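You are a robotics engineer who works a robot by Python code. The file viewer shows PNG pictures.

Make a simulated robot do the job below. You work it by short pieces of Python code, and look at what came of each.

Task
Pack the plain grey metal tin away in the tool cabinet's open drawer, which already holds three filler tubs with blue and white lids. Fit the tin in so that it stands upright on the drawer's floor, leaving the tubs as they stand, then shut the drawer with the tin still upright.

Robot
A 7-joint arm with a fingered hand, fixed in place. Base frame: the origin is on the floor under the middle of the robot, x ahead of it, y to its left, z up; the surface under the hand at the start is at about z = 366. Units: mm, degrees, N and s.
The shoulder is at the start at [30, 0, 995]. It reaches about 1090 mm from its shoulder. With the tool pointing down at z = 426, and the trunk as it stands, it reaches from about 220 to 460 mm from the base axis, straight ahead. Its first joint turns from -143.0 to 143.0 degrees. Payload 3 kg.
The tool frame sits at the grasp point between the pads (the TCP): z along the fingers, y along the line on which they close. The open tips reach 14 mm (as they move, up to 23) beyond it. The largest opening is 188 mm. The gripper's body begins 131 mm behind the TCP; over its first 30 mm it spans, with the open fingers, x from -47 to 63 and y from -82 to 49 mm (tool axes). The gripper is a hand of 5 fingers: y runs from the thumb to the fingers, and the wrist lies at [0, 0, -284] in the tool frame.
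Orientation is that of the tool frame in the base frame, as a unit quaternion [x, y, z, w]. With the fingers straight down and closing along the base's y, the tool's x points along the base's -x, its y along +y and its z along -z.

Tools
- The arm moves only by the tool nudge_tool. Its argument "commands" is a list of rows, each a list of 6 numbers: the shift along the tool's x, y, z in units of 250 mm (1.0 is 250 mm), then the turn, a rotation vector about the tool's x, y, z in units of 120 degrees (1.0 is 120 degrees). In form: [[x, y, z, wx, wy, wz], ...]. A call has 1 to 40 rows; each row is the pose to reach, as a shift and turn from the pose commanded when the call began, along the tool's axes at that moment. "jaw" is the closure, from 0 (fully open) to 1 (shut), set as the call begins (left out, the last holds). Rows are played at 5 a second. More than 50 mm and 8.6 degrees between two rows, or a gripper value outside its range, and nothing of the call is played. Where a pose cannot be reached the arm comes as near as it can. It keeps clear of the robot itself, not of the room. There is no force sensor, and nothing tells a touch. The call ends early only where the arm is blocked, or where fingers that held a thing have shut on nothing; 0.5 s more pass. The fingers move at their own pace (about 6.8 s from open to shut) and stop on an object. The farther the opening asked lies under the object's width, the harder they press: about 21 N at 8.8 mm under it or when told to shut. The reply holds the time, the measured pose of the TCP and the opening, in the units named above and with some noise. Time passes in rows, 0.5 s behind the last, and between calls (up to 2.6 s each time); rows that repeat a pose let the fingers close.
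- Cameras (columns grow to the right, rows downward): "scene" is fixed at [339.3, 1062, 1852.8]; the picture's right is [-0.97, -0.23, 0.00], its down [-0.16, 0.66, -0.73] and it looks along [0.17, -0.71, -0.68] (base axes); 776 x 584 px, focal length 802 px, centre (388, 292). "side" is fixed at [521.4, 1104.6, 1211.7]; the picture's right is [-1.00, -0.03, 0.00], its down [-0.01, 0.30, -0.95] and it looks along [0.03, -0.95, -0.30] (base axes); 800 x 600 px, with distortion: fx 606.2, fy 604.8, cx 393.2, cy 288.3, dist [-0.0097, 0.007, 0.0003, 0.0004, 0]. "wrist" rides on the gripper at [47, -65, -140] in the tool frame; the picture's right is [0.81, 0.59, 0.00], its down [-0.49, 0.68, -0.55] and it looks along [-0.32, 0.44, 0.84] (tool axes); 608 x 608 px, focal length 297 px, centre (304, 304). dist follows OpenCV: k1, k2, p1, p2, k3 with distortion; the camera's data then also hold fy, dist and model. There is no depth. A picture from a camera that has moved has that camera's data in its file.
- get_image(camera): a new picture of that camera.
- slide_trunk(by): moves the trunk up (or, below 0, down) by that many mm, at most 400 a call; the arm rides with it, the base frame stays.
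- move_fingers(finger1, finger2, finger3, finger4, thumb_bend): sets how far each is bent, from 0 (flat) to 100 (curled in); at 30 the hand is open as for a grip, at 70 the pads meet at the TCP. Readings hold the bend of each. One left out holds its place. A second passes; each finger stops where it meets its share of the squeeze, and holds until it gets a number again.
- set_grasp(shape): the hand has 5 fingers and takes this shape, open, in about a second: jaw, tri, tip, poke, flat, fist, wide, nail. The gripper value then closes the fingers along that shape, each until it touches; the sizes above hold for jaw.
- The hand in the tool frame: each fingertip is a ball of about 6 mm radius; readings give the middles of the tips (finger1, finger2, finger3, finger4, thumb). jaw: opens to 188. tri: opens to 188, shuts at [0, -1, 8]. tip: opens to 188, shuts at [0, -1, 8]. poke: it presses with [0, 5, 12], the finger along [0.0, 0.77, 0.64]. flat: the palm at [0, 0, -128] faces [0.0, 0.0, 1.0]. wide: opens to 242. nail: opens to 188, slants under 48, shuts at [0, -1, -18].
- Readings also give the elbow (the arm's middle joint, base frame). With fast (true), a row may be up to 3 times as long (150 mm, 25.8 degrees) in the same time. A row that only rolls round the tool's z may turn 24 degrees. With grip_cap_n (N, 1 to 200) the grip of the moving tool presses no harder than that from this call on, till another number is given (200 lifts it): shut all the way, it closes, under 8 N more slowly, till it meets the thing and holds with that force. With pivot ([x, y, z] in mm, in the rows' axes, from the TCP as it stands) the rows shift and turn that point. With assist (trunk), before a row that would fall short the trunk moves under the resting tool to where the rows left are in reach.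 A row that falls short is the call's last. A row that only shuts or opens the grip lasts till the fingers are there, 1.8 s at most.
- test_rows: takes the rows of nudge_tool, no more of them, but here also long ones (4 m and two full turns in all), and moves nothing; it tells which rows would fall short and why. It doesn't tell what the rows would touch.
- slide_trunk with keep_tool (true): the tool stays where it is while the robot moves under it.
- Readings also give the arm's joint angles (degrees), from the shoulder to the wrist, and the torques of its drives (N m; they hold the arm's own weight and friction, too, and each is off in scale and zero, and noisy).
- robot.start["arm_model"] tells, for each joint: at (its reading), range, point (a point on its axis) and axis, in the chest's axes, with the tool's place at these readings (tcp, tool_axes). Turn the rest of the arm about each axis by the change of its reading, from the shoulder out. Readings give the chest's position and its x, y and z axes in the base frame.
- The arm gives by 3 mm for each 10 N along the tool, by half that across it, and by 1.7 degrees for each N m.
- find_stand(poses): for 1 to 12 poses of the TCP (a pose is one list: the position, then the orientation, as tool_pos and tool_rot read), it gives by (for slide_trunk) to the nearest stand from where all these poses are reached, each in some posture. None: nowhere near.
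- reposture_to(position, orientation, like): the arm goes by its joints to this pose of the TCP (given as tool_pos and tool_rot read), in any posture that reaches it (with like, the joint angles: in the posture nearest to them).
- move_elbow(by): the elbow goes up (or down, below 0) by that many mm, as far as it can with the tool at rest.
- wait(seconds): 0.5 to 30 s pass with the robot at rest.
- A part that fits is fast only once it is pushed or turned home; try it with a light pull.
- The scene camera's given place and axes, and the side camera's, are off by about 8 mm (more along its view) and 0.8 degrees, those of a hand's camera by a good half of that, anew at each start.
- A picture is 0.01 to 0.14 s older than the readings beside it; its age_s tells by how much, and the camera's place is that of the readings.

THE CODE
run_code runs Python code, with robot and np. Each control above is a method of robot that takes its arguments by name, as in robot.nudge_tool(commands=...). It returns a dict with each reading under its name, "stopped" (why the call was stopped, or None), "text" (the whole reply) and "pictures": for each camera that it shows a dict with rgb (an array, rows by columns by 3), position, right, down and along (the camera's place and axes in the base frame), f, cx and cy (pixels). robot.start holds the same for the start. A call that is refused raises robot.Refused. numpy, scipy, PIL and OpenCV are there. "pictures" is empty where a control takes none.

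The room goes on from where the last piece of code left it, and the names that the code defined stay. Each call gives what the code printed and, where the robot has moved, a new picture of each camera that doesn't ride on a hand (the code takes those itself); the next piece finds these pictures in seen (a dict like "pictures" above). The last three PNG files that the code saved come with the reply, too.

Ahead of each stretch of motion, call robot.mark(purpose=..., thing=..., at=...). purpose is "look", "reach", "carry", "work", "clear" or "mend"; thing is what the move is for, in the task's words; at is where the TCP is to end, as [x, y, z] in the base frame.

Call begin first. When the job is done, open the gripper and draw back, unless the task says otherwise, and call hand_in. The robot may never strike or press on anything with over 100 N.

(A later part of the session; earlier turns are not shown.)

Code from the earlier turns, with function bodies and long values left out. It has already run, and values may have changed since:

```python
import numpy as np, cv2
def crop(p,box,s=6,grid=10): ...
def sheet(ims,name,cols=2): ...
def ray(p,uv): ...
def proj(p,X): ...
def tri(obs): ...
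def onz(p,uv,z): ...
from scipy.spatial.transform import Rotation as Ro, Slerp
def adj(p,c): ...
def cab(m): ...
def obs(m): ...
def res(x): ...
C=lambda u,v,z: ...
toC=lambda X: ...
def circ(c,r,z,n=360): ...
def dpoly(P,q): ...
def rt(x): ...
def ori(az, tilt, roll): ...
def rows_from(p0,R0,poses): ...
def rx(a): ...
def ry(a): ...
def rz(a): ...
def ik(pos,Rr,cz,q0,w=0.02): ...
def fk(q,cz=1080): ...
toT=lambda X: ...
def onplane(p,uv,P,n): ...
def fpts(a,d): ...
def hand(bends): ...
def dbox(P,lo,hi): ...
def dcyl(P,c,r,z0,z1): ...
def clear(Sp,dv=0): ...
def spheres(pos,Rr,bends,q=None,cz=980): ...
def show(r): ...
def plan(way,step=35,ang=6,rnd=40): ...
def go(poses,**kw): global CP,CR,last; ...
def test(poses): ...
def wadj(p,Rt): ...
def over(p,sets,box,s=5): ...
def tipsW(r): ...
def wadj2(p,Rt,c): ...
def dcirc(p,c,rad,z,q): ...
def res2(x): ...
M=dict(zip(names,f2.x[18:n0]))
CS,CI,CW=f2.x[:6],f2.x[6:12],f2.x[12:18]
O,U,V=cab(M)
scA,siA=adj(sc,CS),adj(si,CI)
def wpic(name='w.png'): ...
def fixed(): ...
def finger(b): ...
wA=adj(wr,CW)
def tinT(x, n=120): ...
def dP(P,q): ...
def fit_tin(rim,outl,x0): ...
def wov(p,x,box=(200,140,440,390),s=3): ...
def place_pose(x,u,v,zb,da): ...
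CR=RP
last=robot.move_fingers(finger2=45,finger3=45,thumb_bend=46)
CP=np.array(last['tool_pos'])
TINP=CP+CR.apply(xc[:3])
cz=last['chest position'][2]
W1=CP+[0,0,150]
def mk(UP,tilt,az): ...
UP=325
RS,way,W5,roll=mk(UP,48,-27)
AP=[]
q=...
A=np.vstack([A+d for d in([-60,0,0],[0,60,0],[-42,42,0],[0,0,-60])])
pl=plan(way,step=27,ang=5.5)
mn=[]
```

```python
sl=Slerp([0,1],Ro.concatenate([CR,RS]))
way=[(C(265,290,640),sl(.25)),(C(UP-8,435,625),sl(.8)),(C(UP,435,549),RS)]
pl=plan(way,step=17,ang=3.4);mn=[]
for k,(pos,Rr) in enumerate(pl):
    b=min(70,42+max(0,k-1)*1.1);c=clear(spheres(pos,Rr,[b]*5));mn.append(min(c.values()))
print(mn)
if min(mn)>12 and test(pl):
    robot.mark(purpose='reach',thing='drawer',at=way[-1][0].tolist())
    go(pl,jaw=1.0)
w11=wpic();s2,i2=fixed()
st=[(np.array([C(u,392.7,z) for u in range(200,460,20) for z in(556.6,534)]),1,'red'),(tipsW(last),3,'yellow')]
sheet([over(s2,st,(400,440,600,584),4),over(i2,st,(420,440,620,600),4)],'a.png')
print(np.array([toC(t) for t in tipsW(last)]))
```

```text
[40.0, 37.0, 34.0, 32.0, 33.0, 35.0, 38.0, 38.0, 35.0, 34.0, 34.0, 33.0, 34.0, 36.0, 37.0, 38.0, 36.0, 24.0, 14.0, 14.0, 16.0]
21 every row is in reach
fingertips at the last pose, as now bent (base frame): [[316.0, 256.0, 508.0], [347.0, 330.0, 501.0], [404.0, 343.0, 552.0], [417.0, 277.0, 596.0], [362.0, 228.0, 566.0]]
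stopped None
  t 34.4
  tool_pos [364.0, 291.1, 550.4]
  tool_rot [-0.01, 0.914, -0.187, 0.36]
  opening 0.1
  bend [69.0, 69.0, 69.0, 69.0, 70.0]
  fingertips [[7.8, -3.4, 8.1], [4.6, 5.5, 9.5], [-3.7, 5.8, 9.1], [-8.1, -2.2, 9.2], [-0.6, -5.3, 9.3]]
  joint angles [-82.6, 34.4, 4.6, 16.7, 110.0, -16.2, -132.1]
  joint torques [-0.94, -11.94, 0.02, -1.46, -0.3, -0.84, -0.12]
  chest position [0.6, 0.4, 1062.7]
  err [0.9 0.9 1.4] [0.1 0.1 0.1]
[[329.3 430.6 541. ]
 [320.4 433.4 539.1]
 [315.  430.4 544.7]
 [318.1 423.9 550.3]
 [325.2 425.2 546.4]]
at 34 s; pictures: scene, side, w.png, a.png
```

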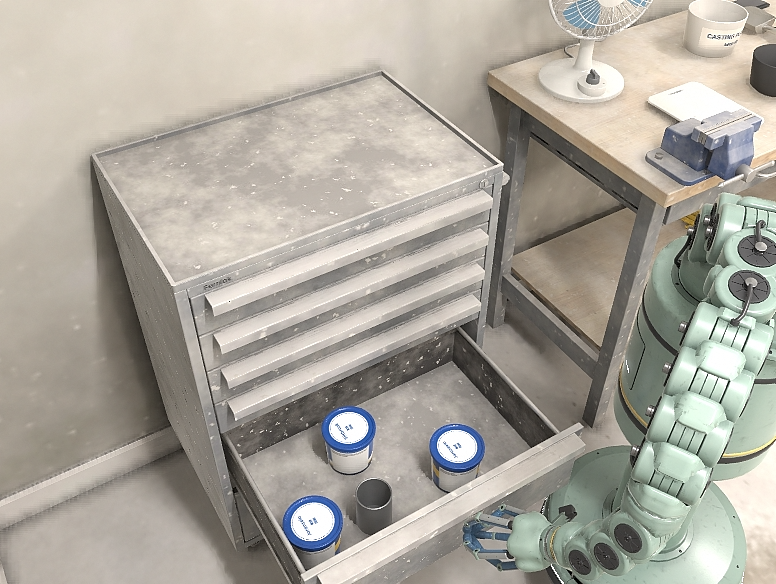

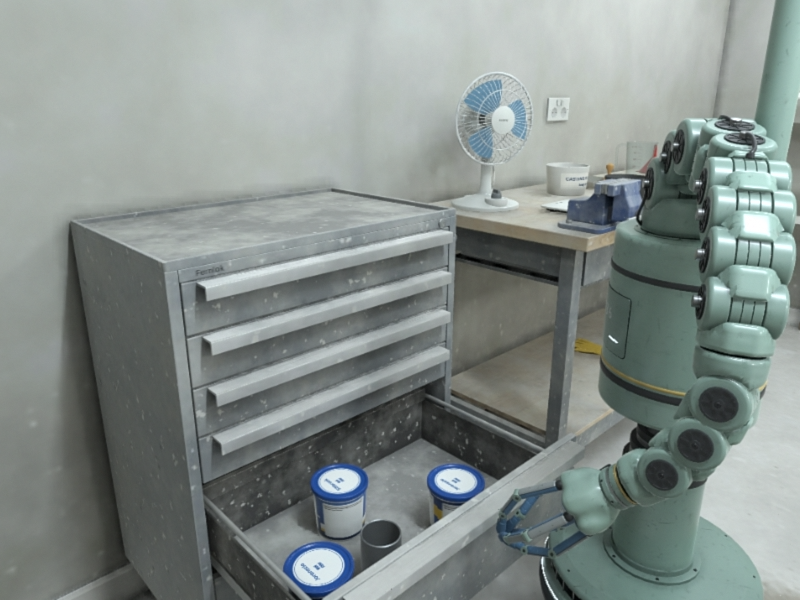

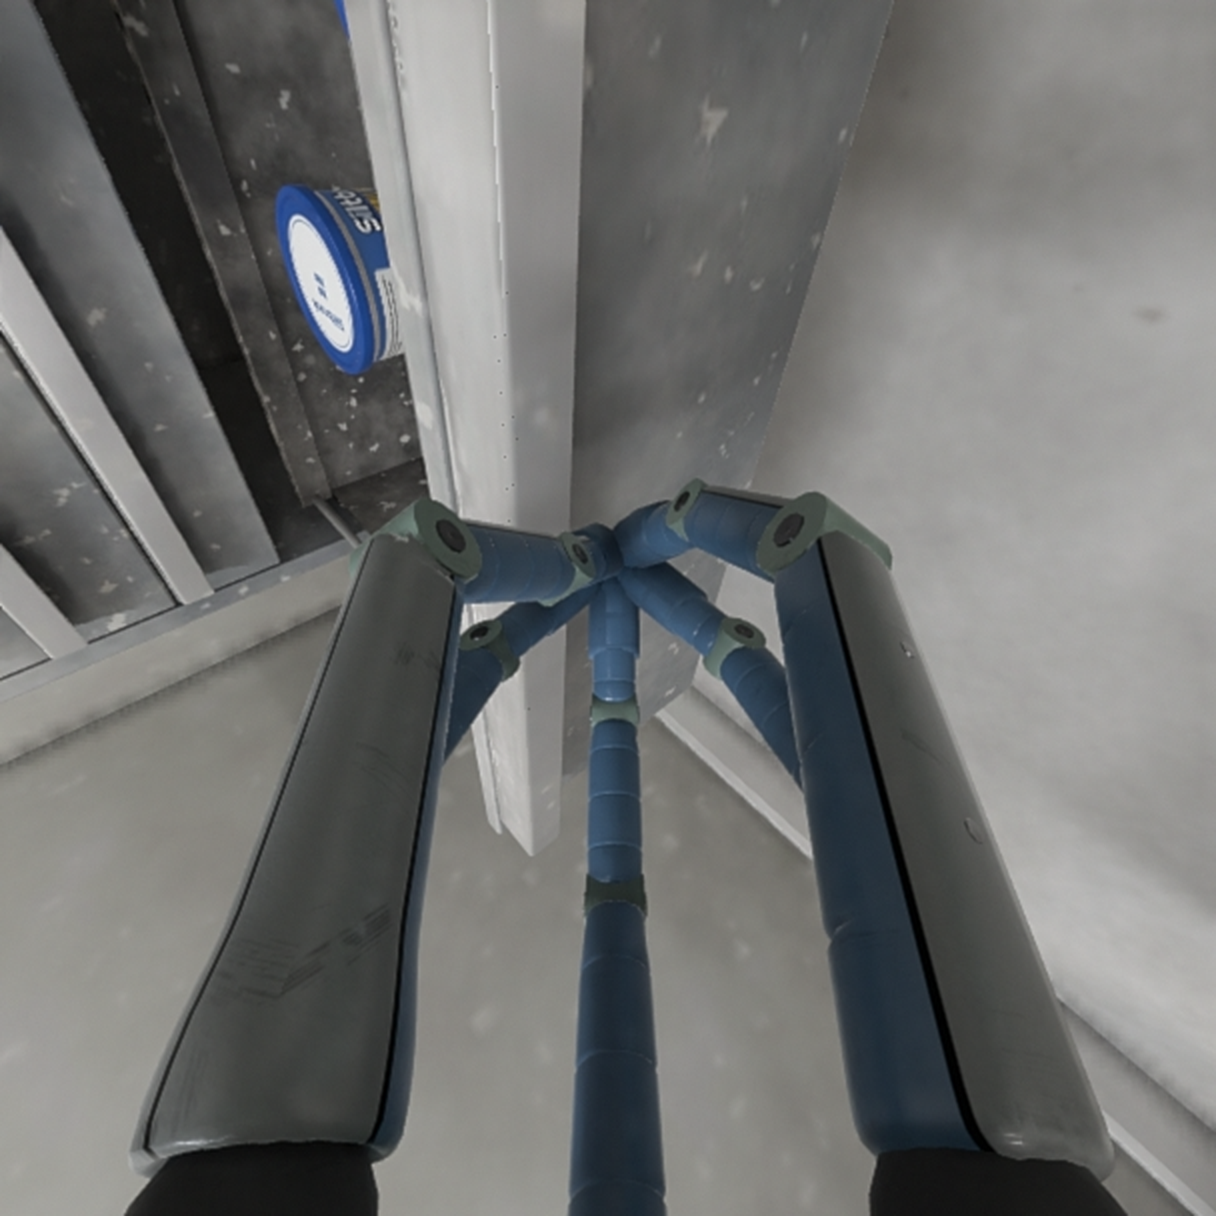

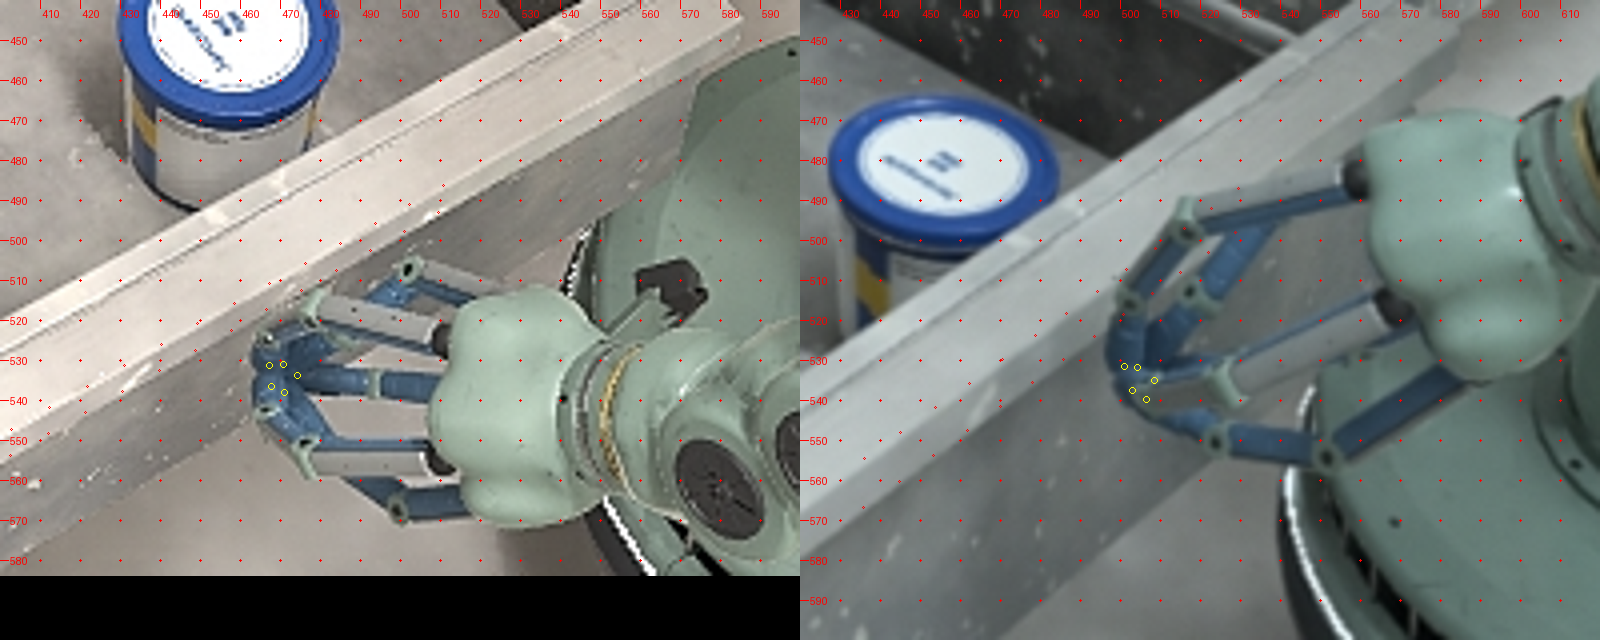

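```python
st=np.array([5,7,7,7,7,8,10,12]+[14]*19+[12,10,7,4],float);st*=(435-72)/st.sum()
vs=435-np.cumsum(st)
pl=[(C(UP,v,max(547,549-0.7*(k+1))),RS) for k,v in enumerate(vs)]
if test(pl):
    robot.mark(purpose='work',thing='drawer',at=C(UP,52,547).tolist())
    go(pl);print(toC(np.array(last['tool_pos'])))
w12=wpic();s2,i2=fixed()
sheet([crop(s2,(200,390,290,490),6),crop(i2,(185,440,275,540),6),crop(s2,(330,320,500,440),5),crop(i2,(320,350,490,470),5)],'a.png')
```

```text
31 every row is in reach
fingertips at the last pose, as now bent (base frame): [[621.0, 26.0, 537.0], [625.0, 35.0, 536.0], [631.0, 37.0, 541.0], [633.0, 29.0, 547.0], [626.0, 26.0, 543.0]]
stopped None
  t 41.1
  tool_pos [621.4, 35.7, 547.0]
  tool_rot [-0.011, 0.914, -0.186, 0.36]
  opening 7.2
  bend [68.0, 69.0, 69.0, 69.0, 67.0]
  fingertips [[9.5, -2.9, 9.0], [5.3, 7.4, 7.6], [-5.0, 7.3, 7.5], [-7.5, -3.2, 8.4], [0.0, -9.8, 5.9]]
  joint angles [-49.2, 34.6, 18.0, 17.6, 40.5, -12.0, -117.1]
  joint torques [1.9, -7.72, 4.0, -2.65, 0.34, -1.79, -0.06]
  chest position [1.0, 0.0, 1052.5]
  err [1.4 2.  0. ] [0.2 0.1 0.3]
[322.6  72.4 547. ]
at 41 s; pictures: scene, side, w.png, a.png
```

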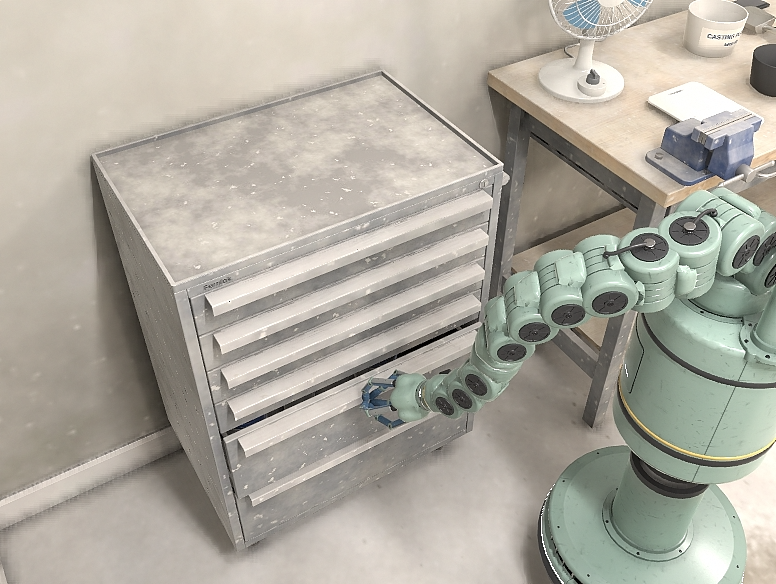

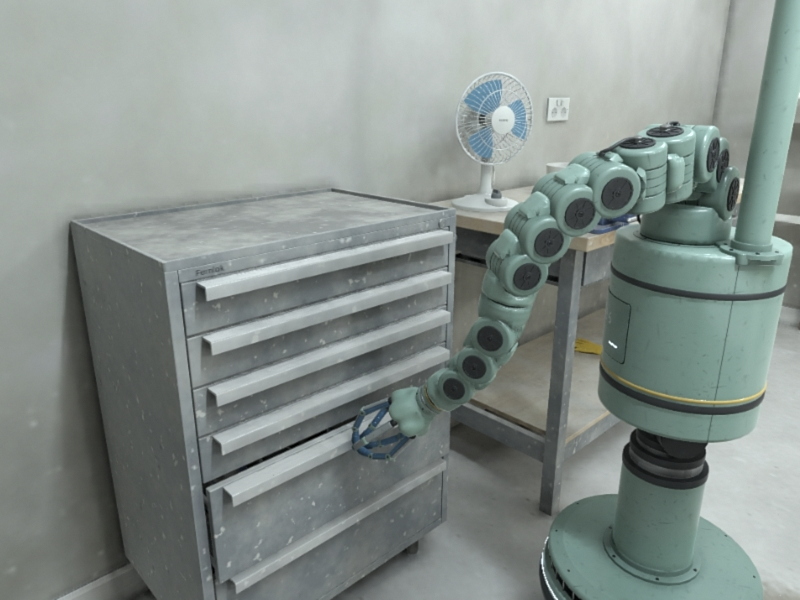

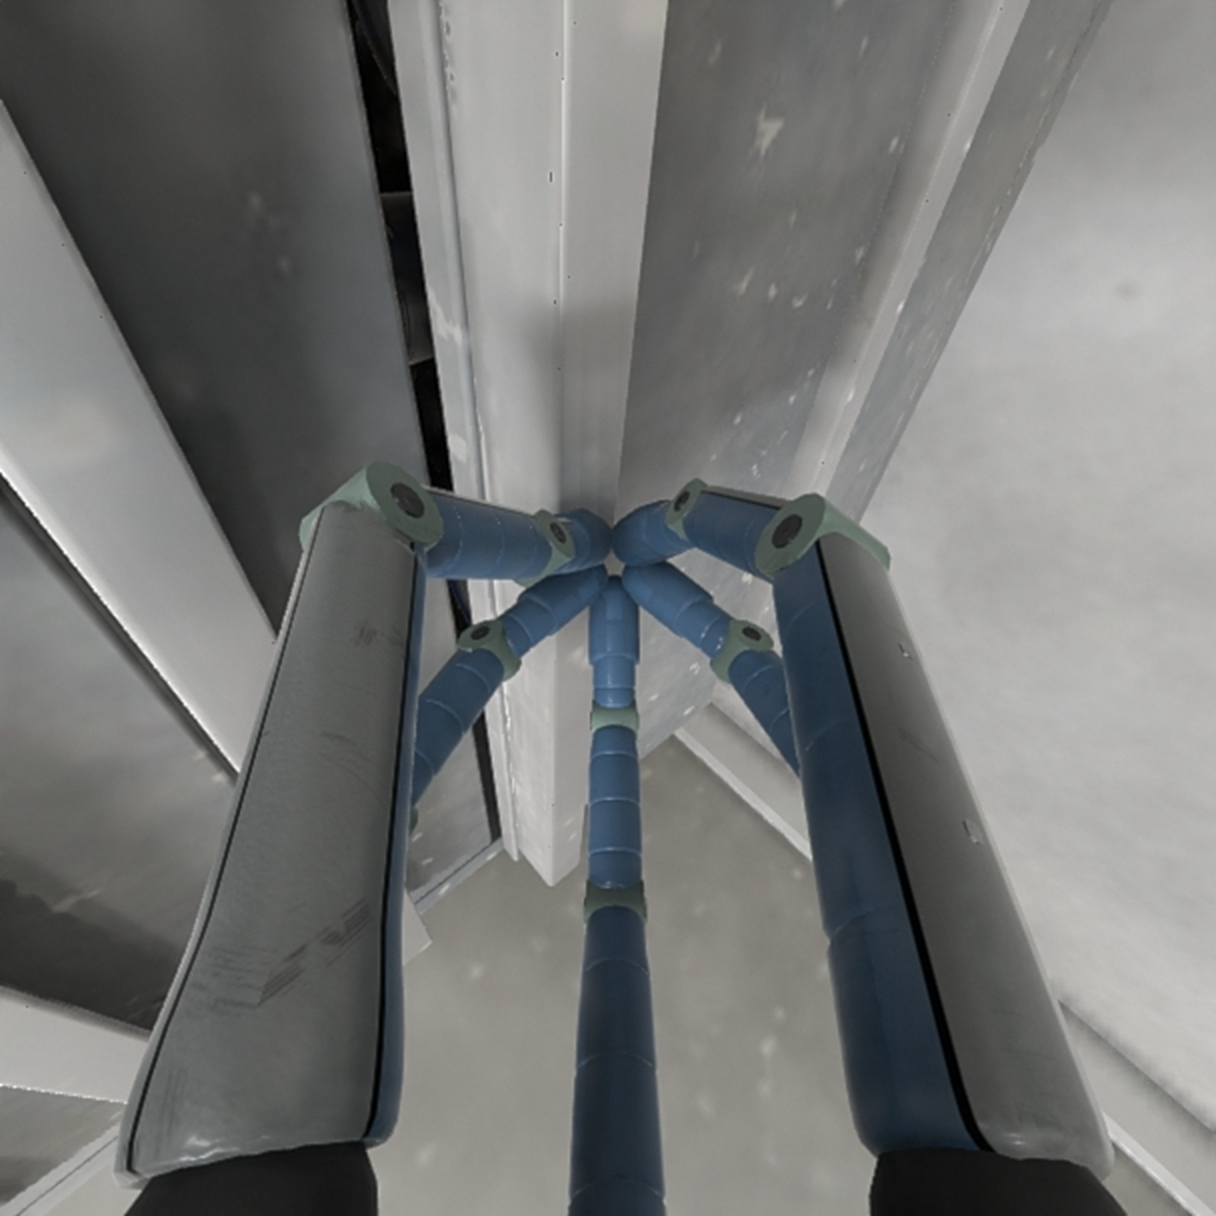

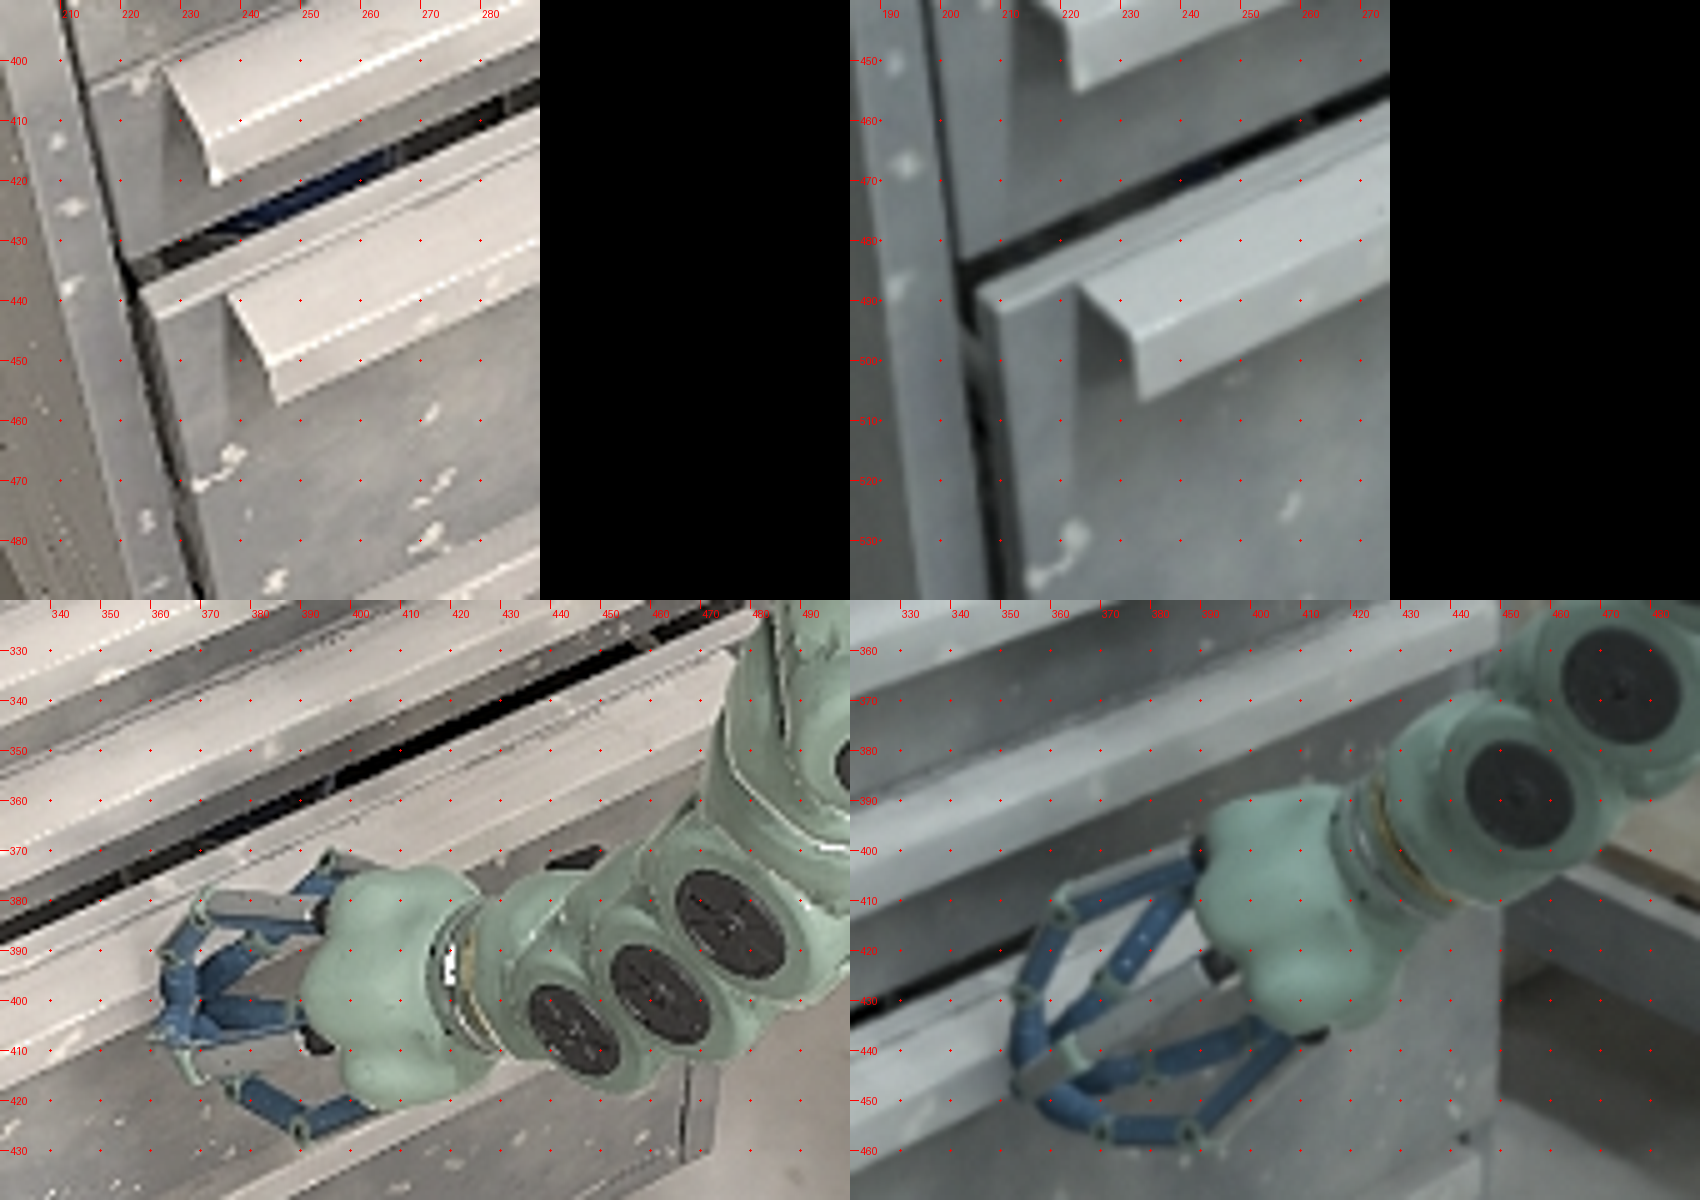

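```python
for a,b,ref in[((244.3,449),(232.5,496.5),35.1),((226,443),(210,492.5),2.9),((237.5,438.7),(223,487.3),2.9),((234.3,413),(221,443.5),35.1),((227.3,402.3),(211.5,436.3),2.9)]:
    X,e=tri([(s2,a),(i2,b)]);print(toC(X),e,round(toC(X)[1]-ref,1))
Rl=Ro.from_quat(last['tool_rot']);a12=wadj2(w12,Rl,CW);a11=wadj2(w11,RS,CW)
# travel from a speck on the front panel, seen before and after
Xs=onplane(a11,(355,60),C(0,360.5,0),V);print(toC(Xs),toC(onz(a12,(383,65),Xs[2])))
dv=-338
c=TINP+dv*V;st=[(np.vstack([circ(c,36.4,z,30) for z in(366,400,430,464)]),1,'red'),(circ(C(M['Bu'],M['Bv']+dv,0),56.5,479,60),1,'cyan'),(circ(C(M['Cu'],M['Cv']+dv,0),56.5,479,60),1,'cyan')]
b12=dict(a12);b12['rgb']=(255*(w12['rgb']/255.)**.5).astype(np.uint8)
sheet([over(b12,st,(130,0,310,330),3),crop(b12,(130,0,310,330),3,50)],'a.png')
```

```text
[ 50.3  49.1 549.3] [1.2, 1.2] 14.0
[ 23.7  21.3 555.7] [0.5, 0.5] 18.4
[ 47.1  23.7 556. ] [0.5, 0.5] 20.8
[ 47.3  35.  649.2] [0.4, 0.4] -0.1
[ 45.9   4.6 650.1] [0.7, 0.7] 1.7
[408.6 360.5 447.5] [408.2  22.4 447.5]
at 41 s; pictures: a.png
```

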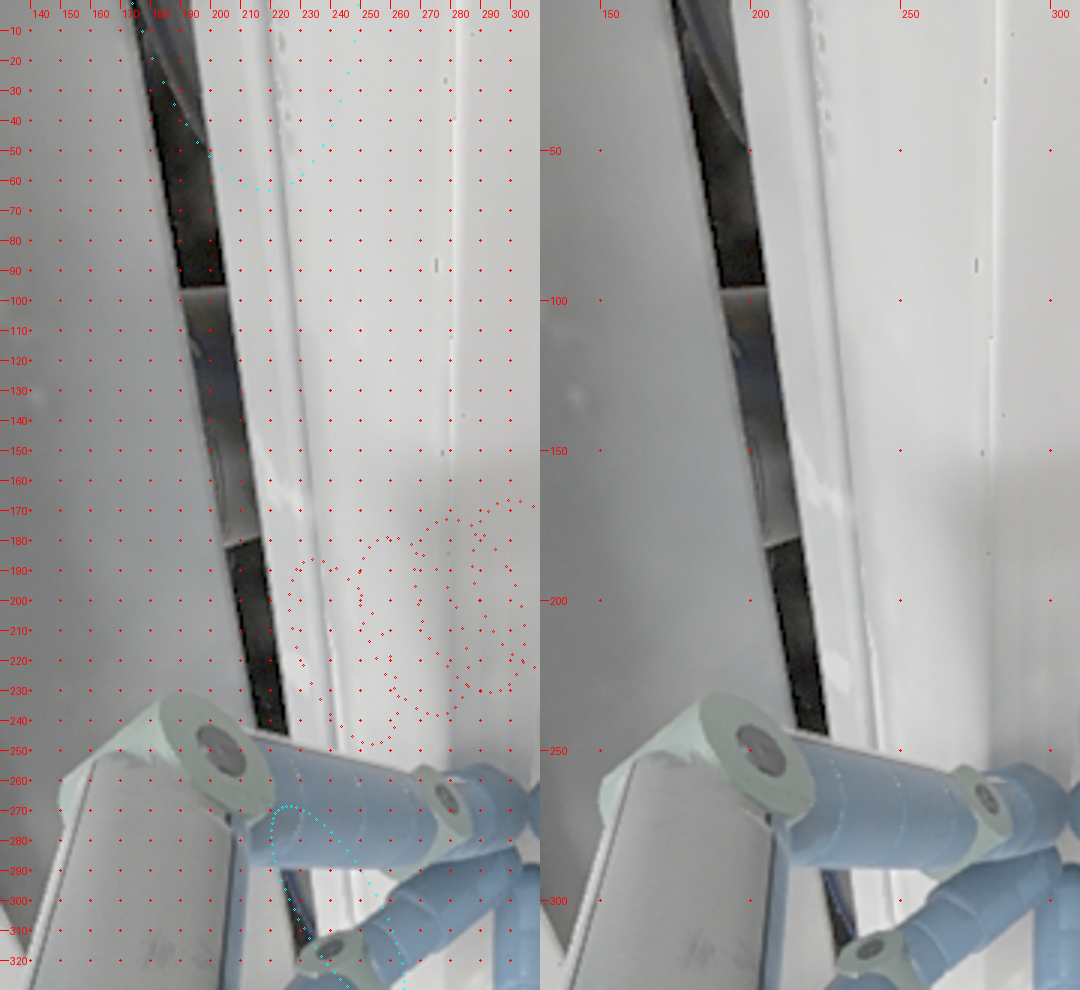

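```python
pl=[(C(UP,v,547),RS) for v in(69,64.5,60,56,53,51,49.5)]
robot.mark(purpose='work',thing='drawer',at=pl[-1][0].tolist())
go(pl);print(toC(np.array(last['tool_pos'])))
w13=wpic();s2,i2=fixed()
sheet([crop(s2,(200,390,290,520),6),crop(i2,(185,440,275,600),6)],'a.png')
```

```text
stopped None
  t 43.1
  tool_pos [637.0, 16.7, 546.0]
  tool_rot [-0.011, 0.914, -0.186, 0.359]
  opening 11.7
  bend [70.0, 70.0, 69.0, 71.0, 66.0]
  fingertips [[5.8, -1.9, 7.8], [3.3, 5.1, 7.4], [-5.0, 6.4, 7.2], [-3.3, -0.9, 6.3], [0.2, -9.1, 3.2]]
  joint angles [-42.4, 35.0, 15.2, 16.9, 40.6, -11.9, -118.6]
  joint torques [-0.9, -10.98, 0.88, -2.35, -0.04, -0.81, -0.1]
  chest position [-0.3, 0.5, 1057.8]
  err [ 1.1 -1.1 -1. ] [0.2 0.2 0.3]
[325.   47.9 546. ]
at 45 s; pictures: scene, side, w.png, a.png
```

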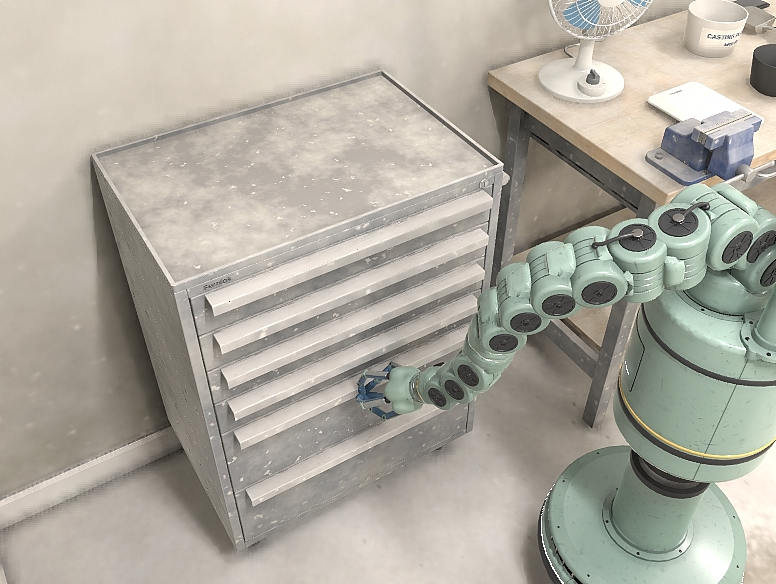

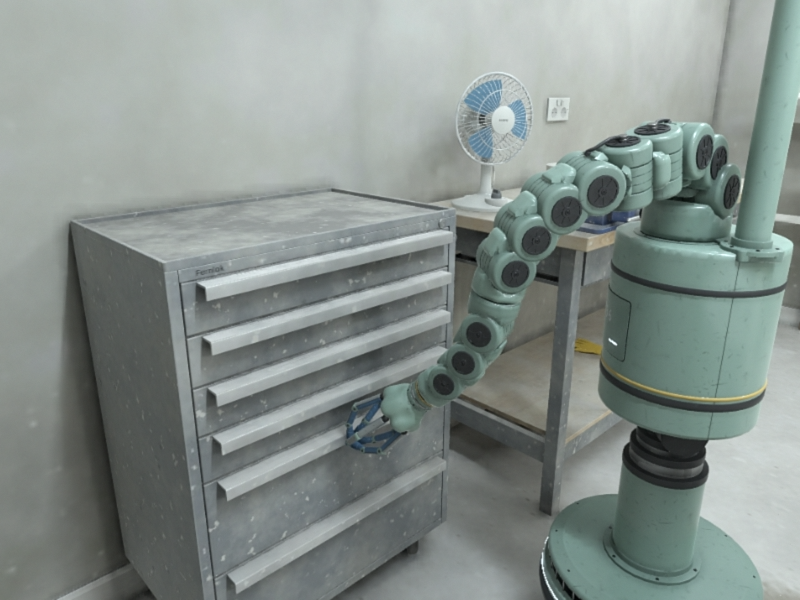

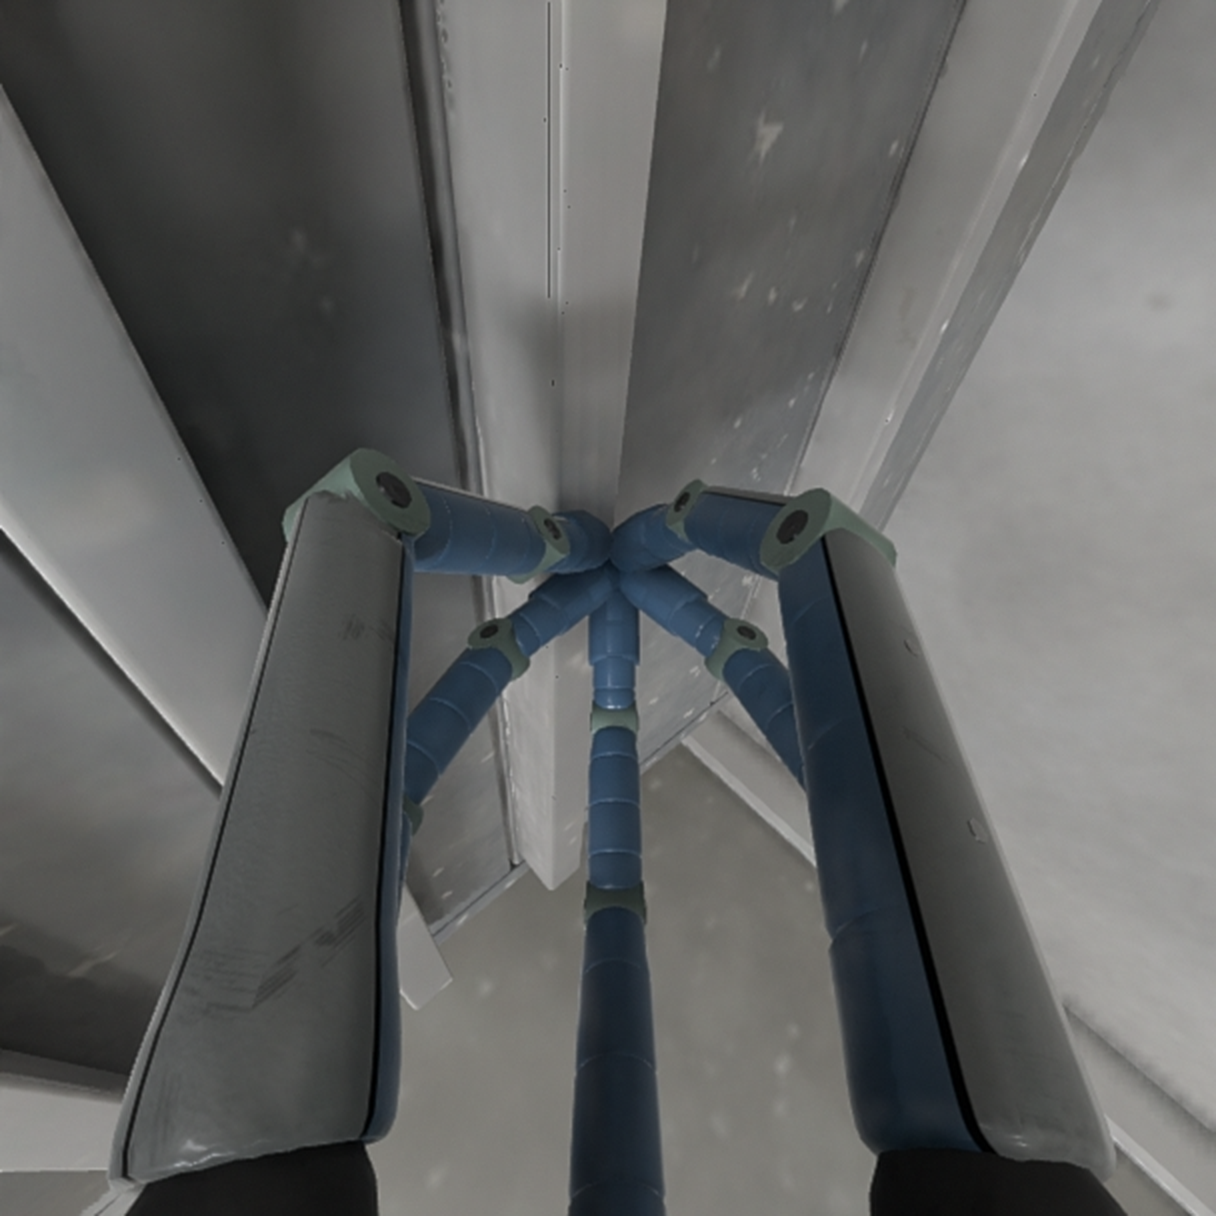

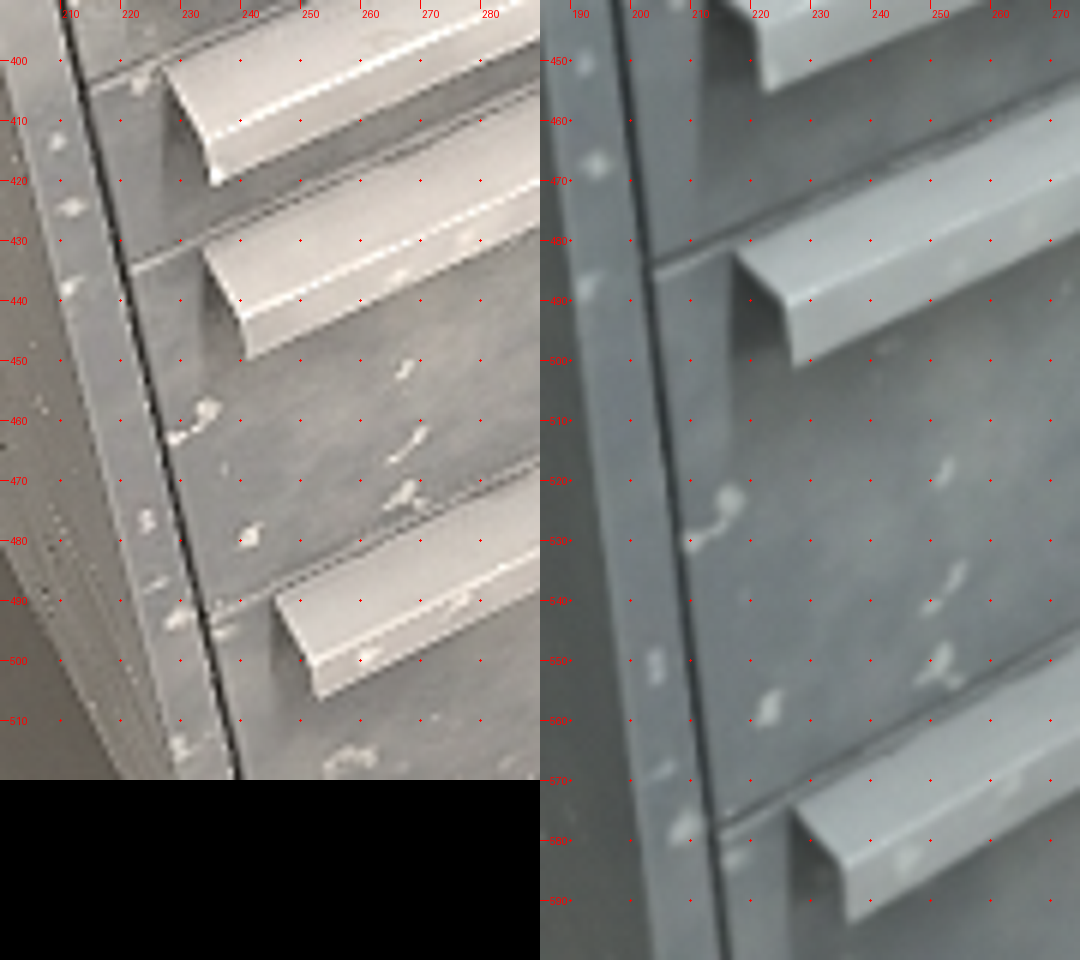

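```python
pl=plan([(C(UP,100,555),RS),(C(UP,230,660),RS)],step=22)
if test(pl):
    robot.mark(purpose='clear',thing='drawer',at=pl[-1][0].tolist())
    go(pl,jaw=0.0)
    if last['opening']<180:
        last=robot.wait(seconds=max(0.5,round((188-last['opening'])/188*6.8,1)));show(last)
s2,i2=fixed()
st=[(np.array([C(47.1,v,z) for v in(2.9,35.1) for z in(649,556)]+[C(625.6,35.1,z) for z in(649,556)]),3,'red')]
sheet([over(s2,st,(200,280,500,560),3),over(i2,st,(185,320,485,600),3)],'a.png')
```

```text
12 every row is in reach
fingertips at the last pose, as now bent (base frame): [[508.0, 141.0, 654.0], [514.0, 144.0, 655.0], [517.0, 149.0, 657.0], [516.0, 143.0, 662.0], [511.0, 138.0, 661.0]]
stopped None
  t 50.4
  tool_pos [508.3, 144.8, 660.5]
  tool_rot [-0.01, 0.914, -0.187, 0.359]
  opening 187.2
  bend [30.0, 30.0, 30.0, 30.0, 29.0]
  fingertips [[95.5, -31.2, 8.1], [58.9, 80.6, 8.0], [-59.0, 81.0, 7.6], [-95.5, -30.7, 8.5], [-0.5, -100.0, 7.1]]
  joint angles [-55.6, 25.6, 11.7, 26.8, 58.4, -18.3, -116.0]
  joint torques [-0.84, -10.64, -1.4, -1.32, 0.09, -0.73, -0.12]
  chest position [-0.3, 0.5, 1057.8]
  err [ 0.1 -0.6  0.5] [0.1 0.2 0.1]
at 50 s; pictures: scene, side, a.png
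```

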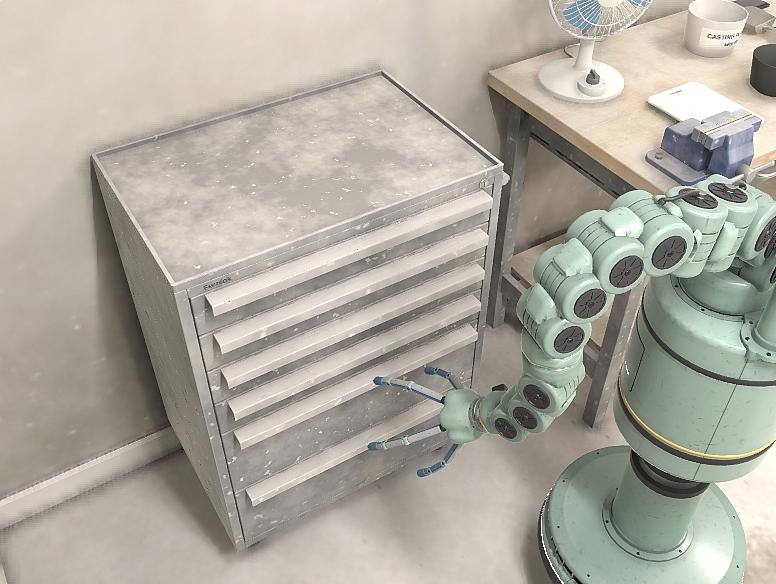

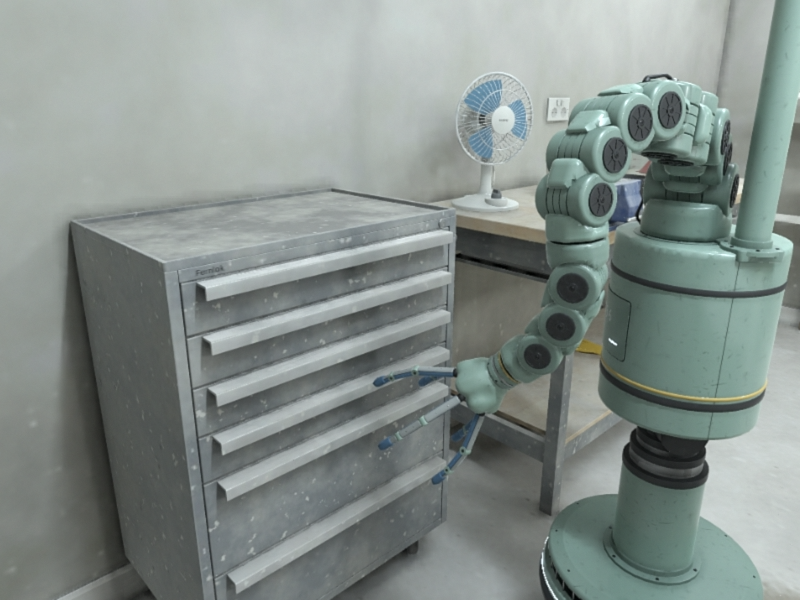

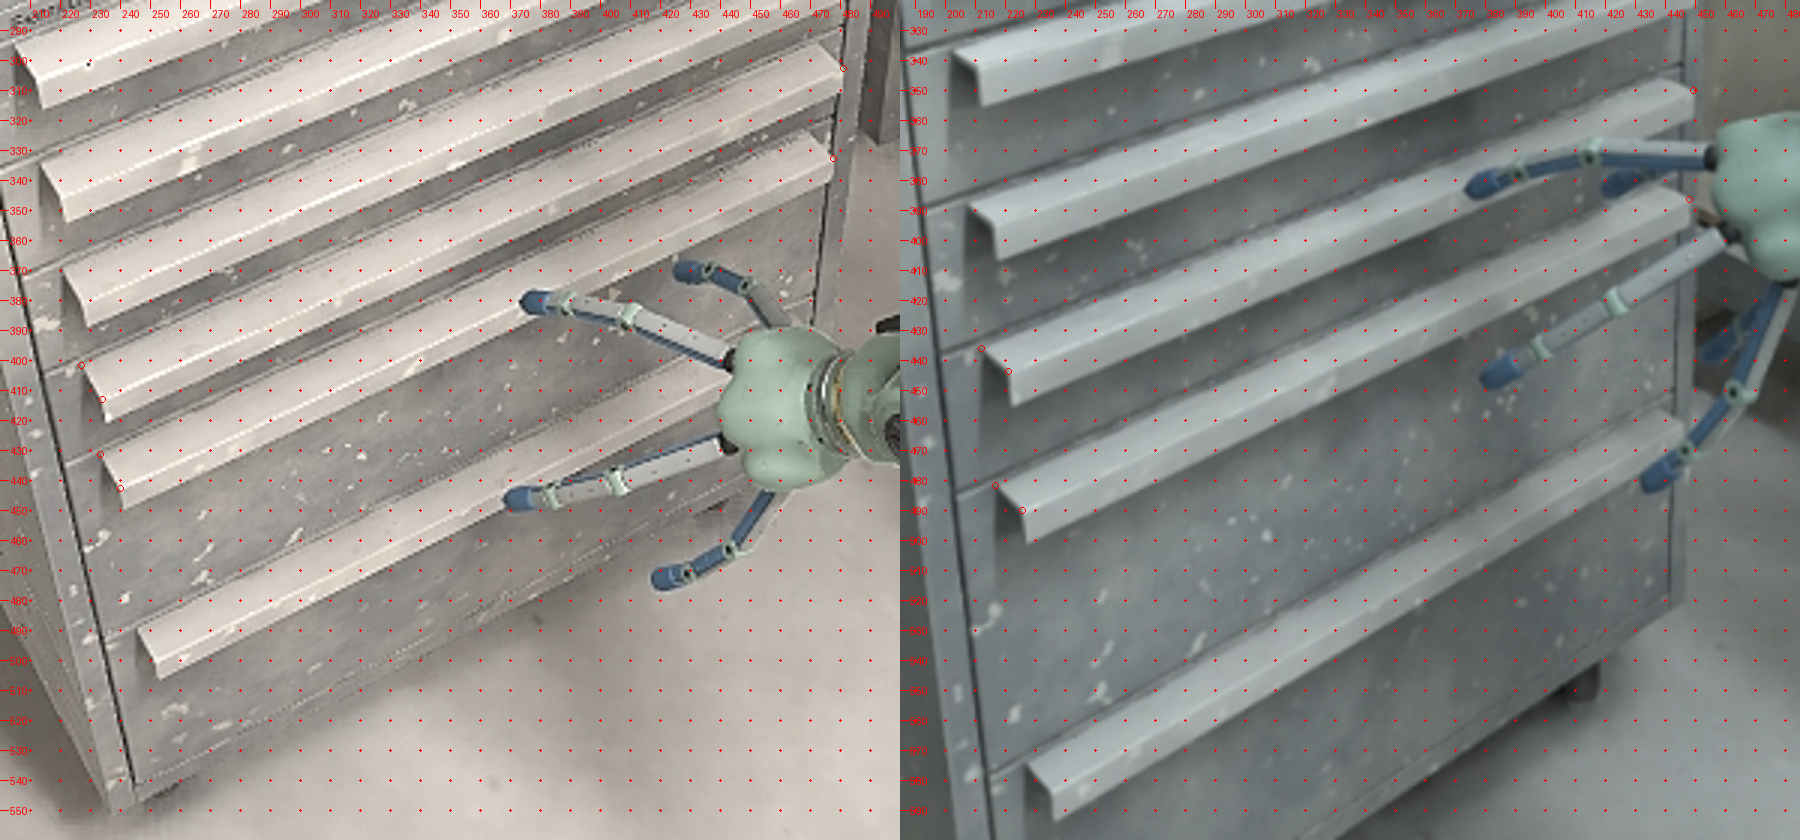

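Request:
hand_in()

```text
Handed in.
```

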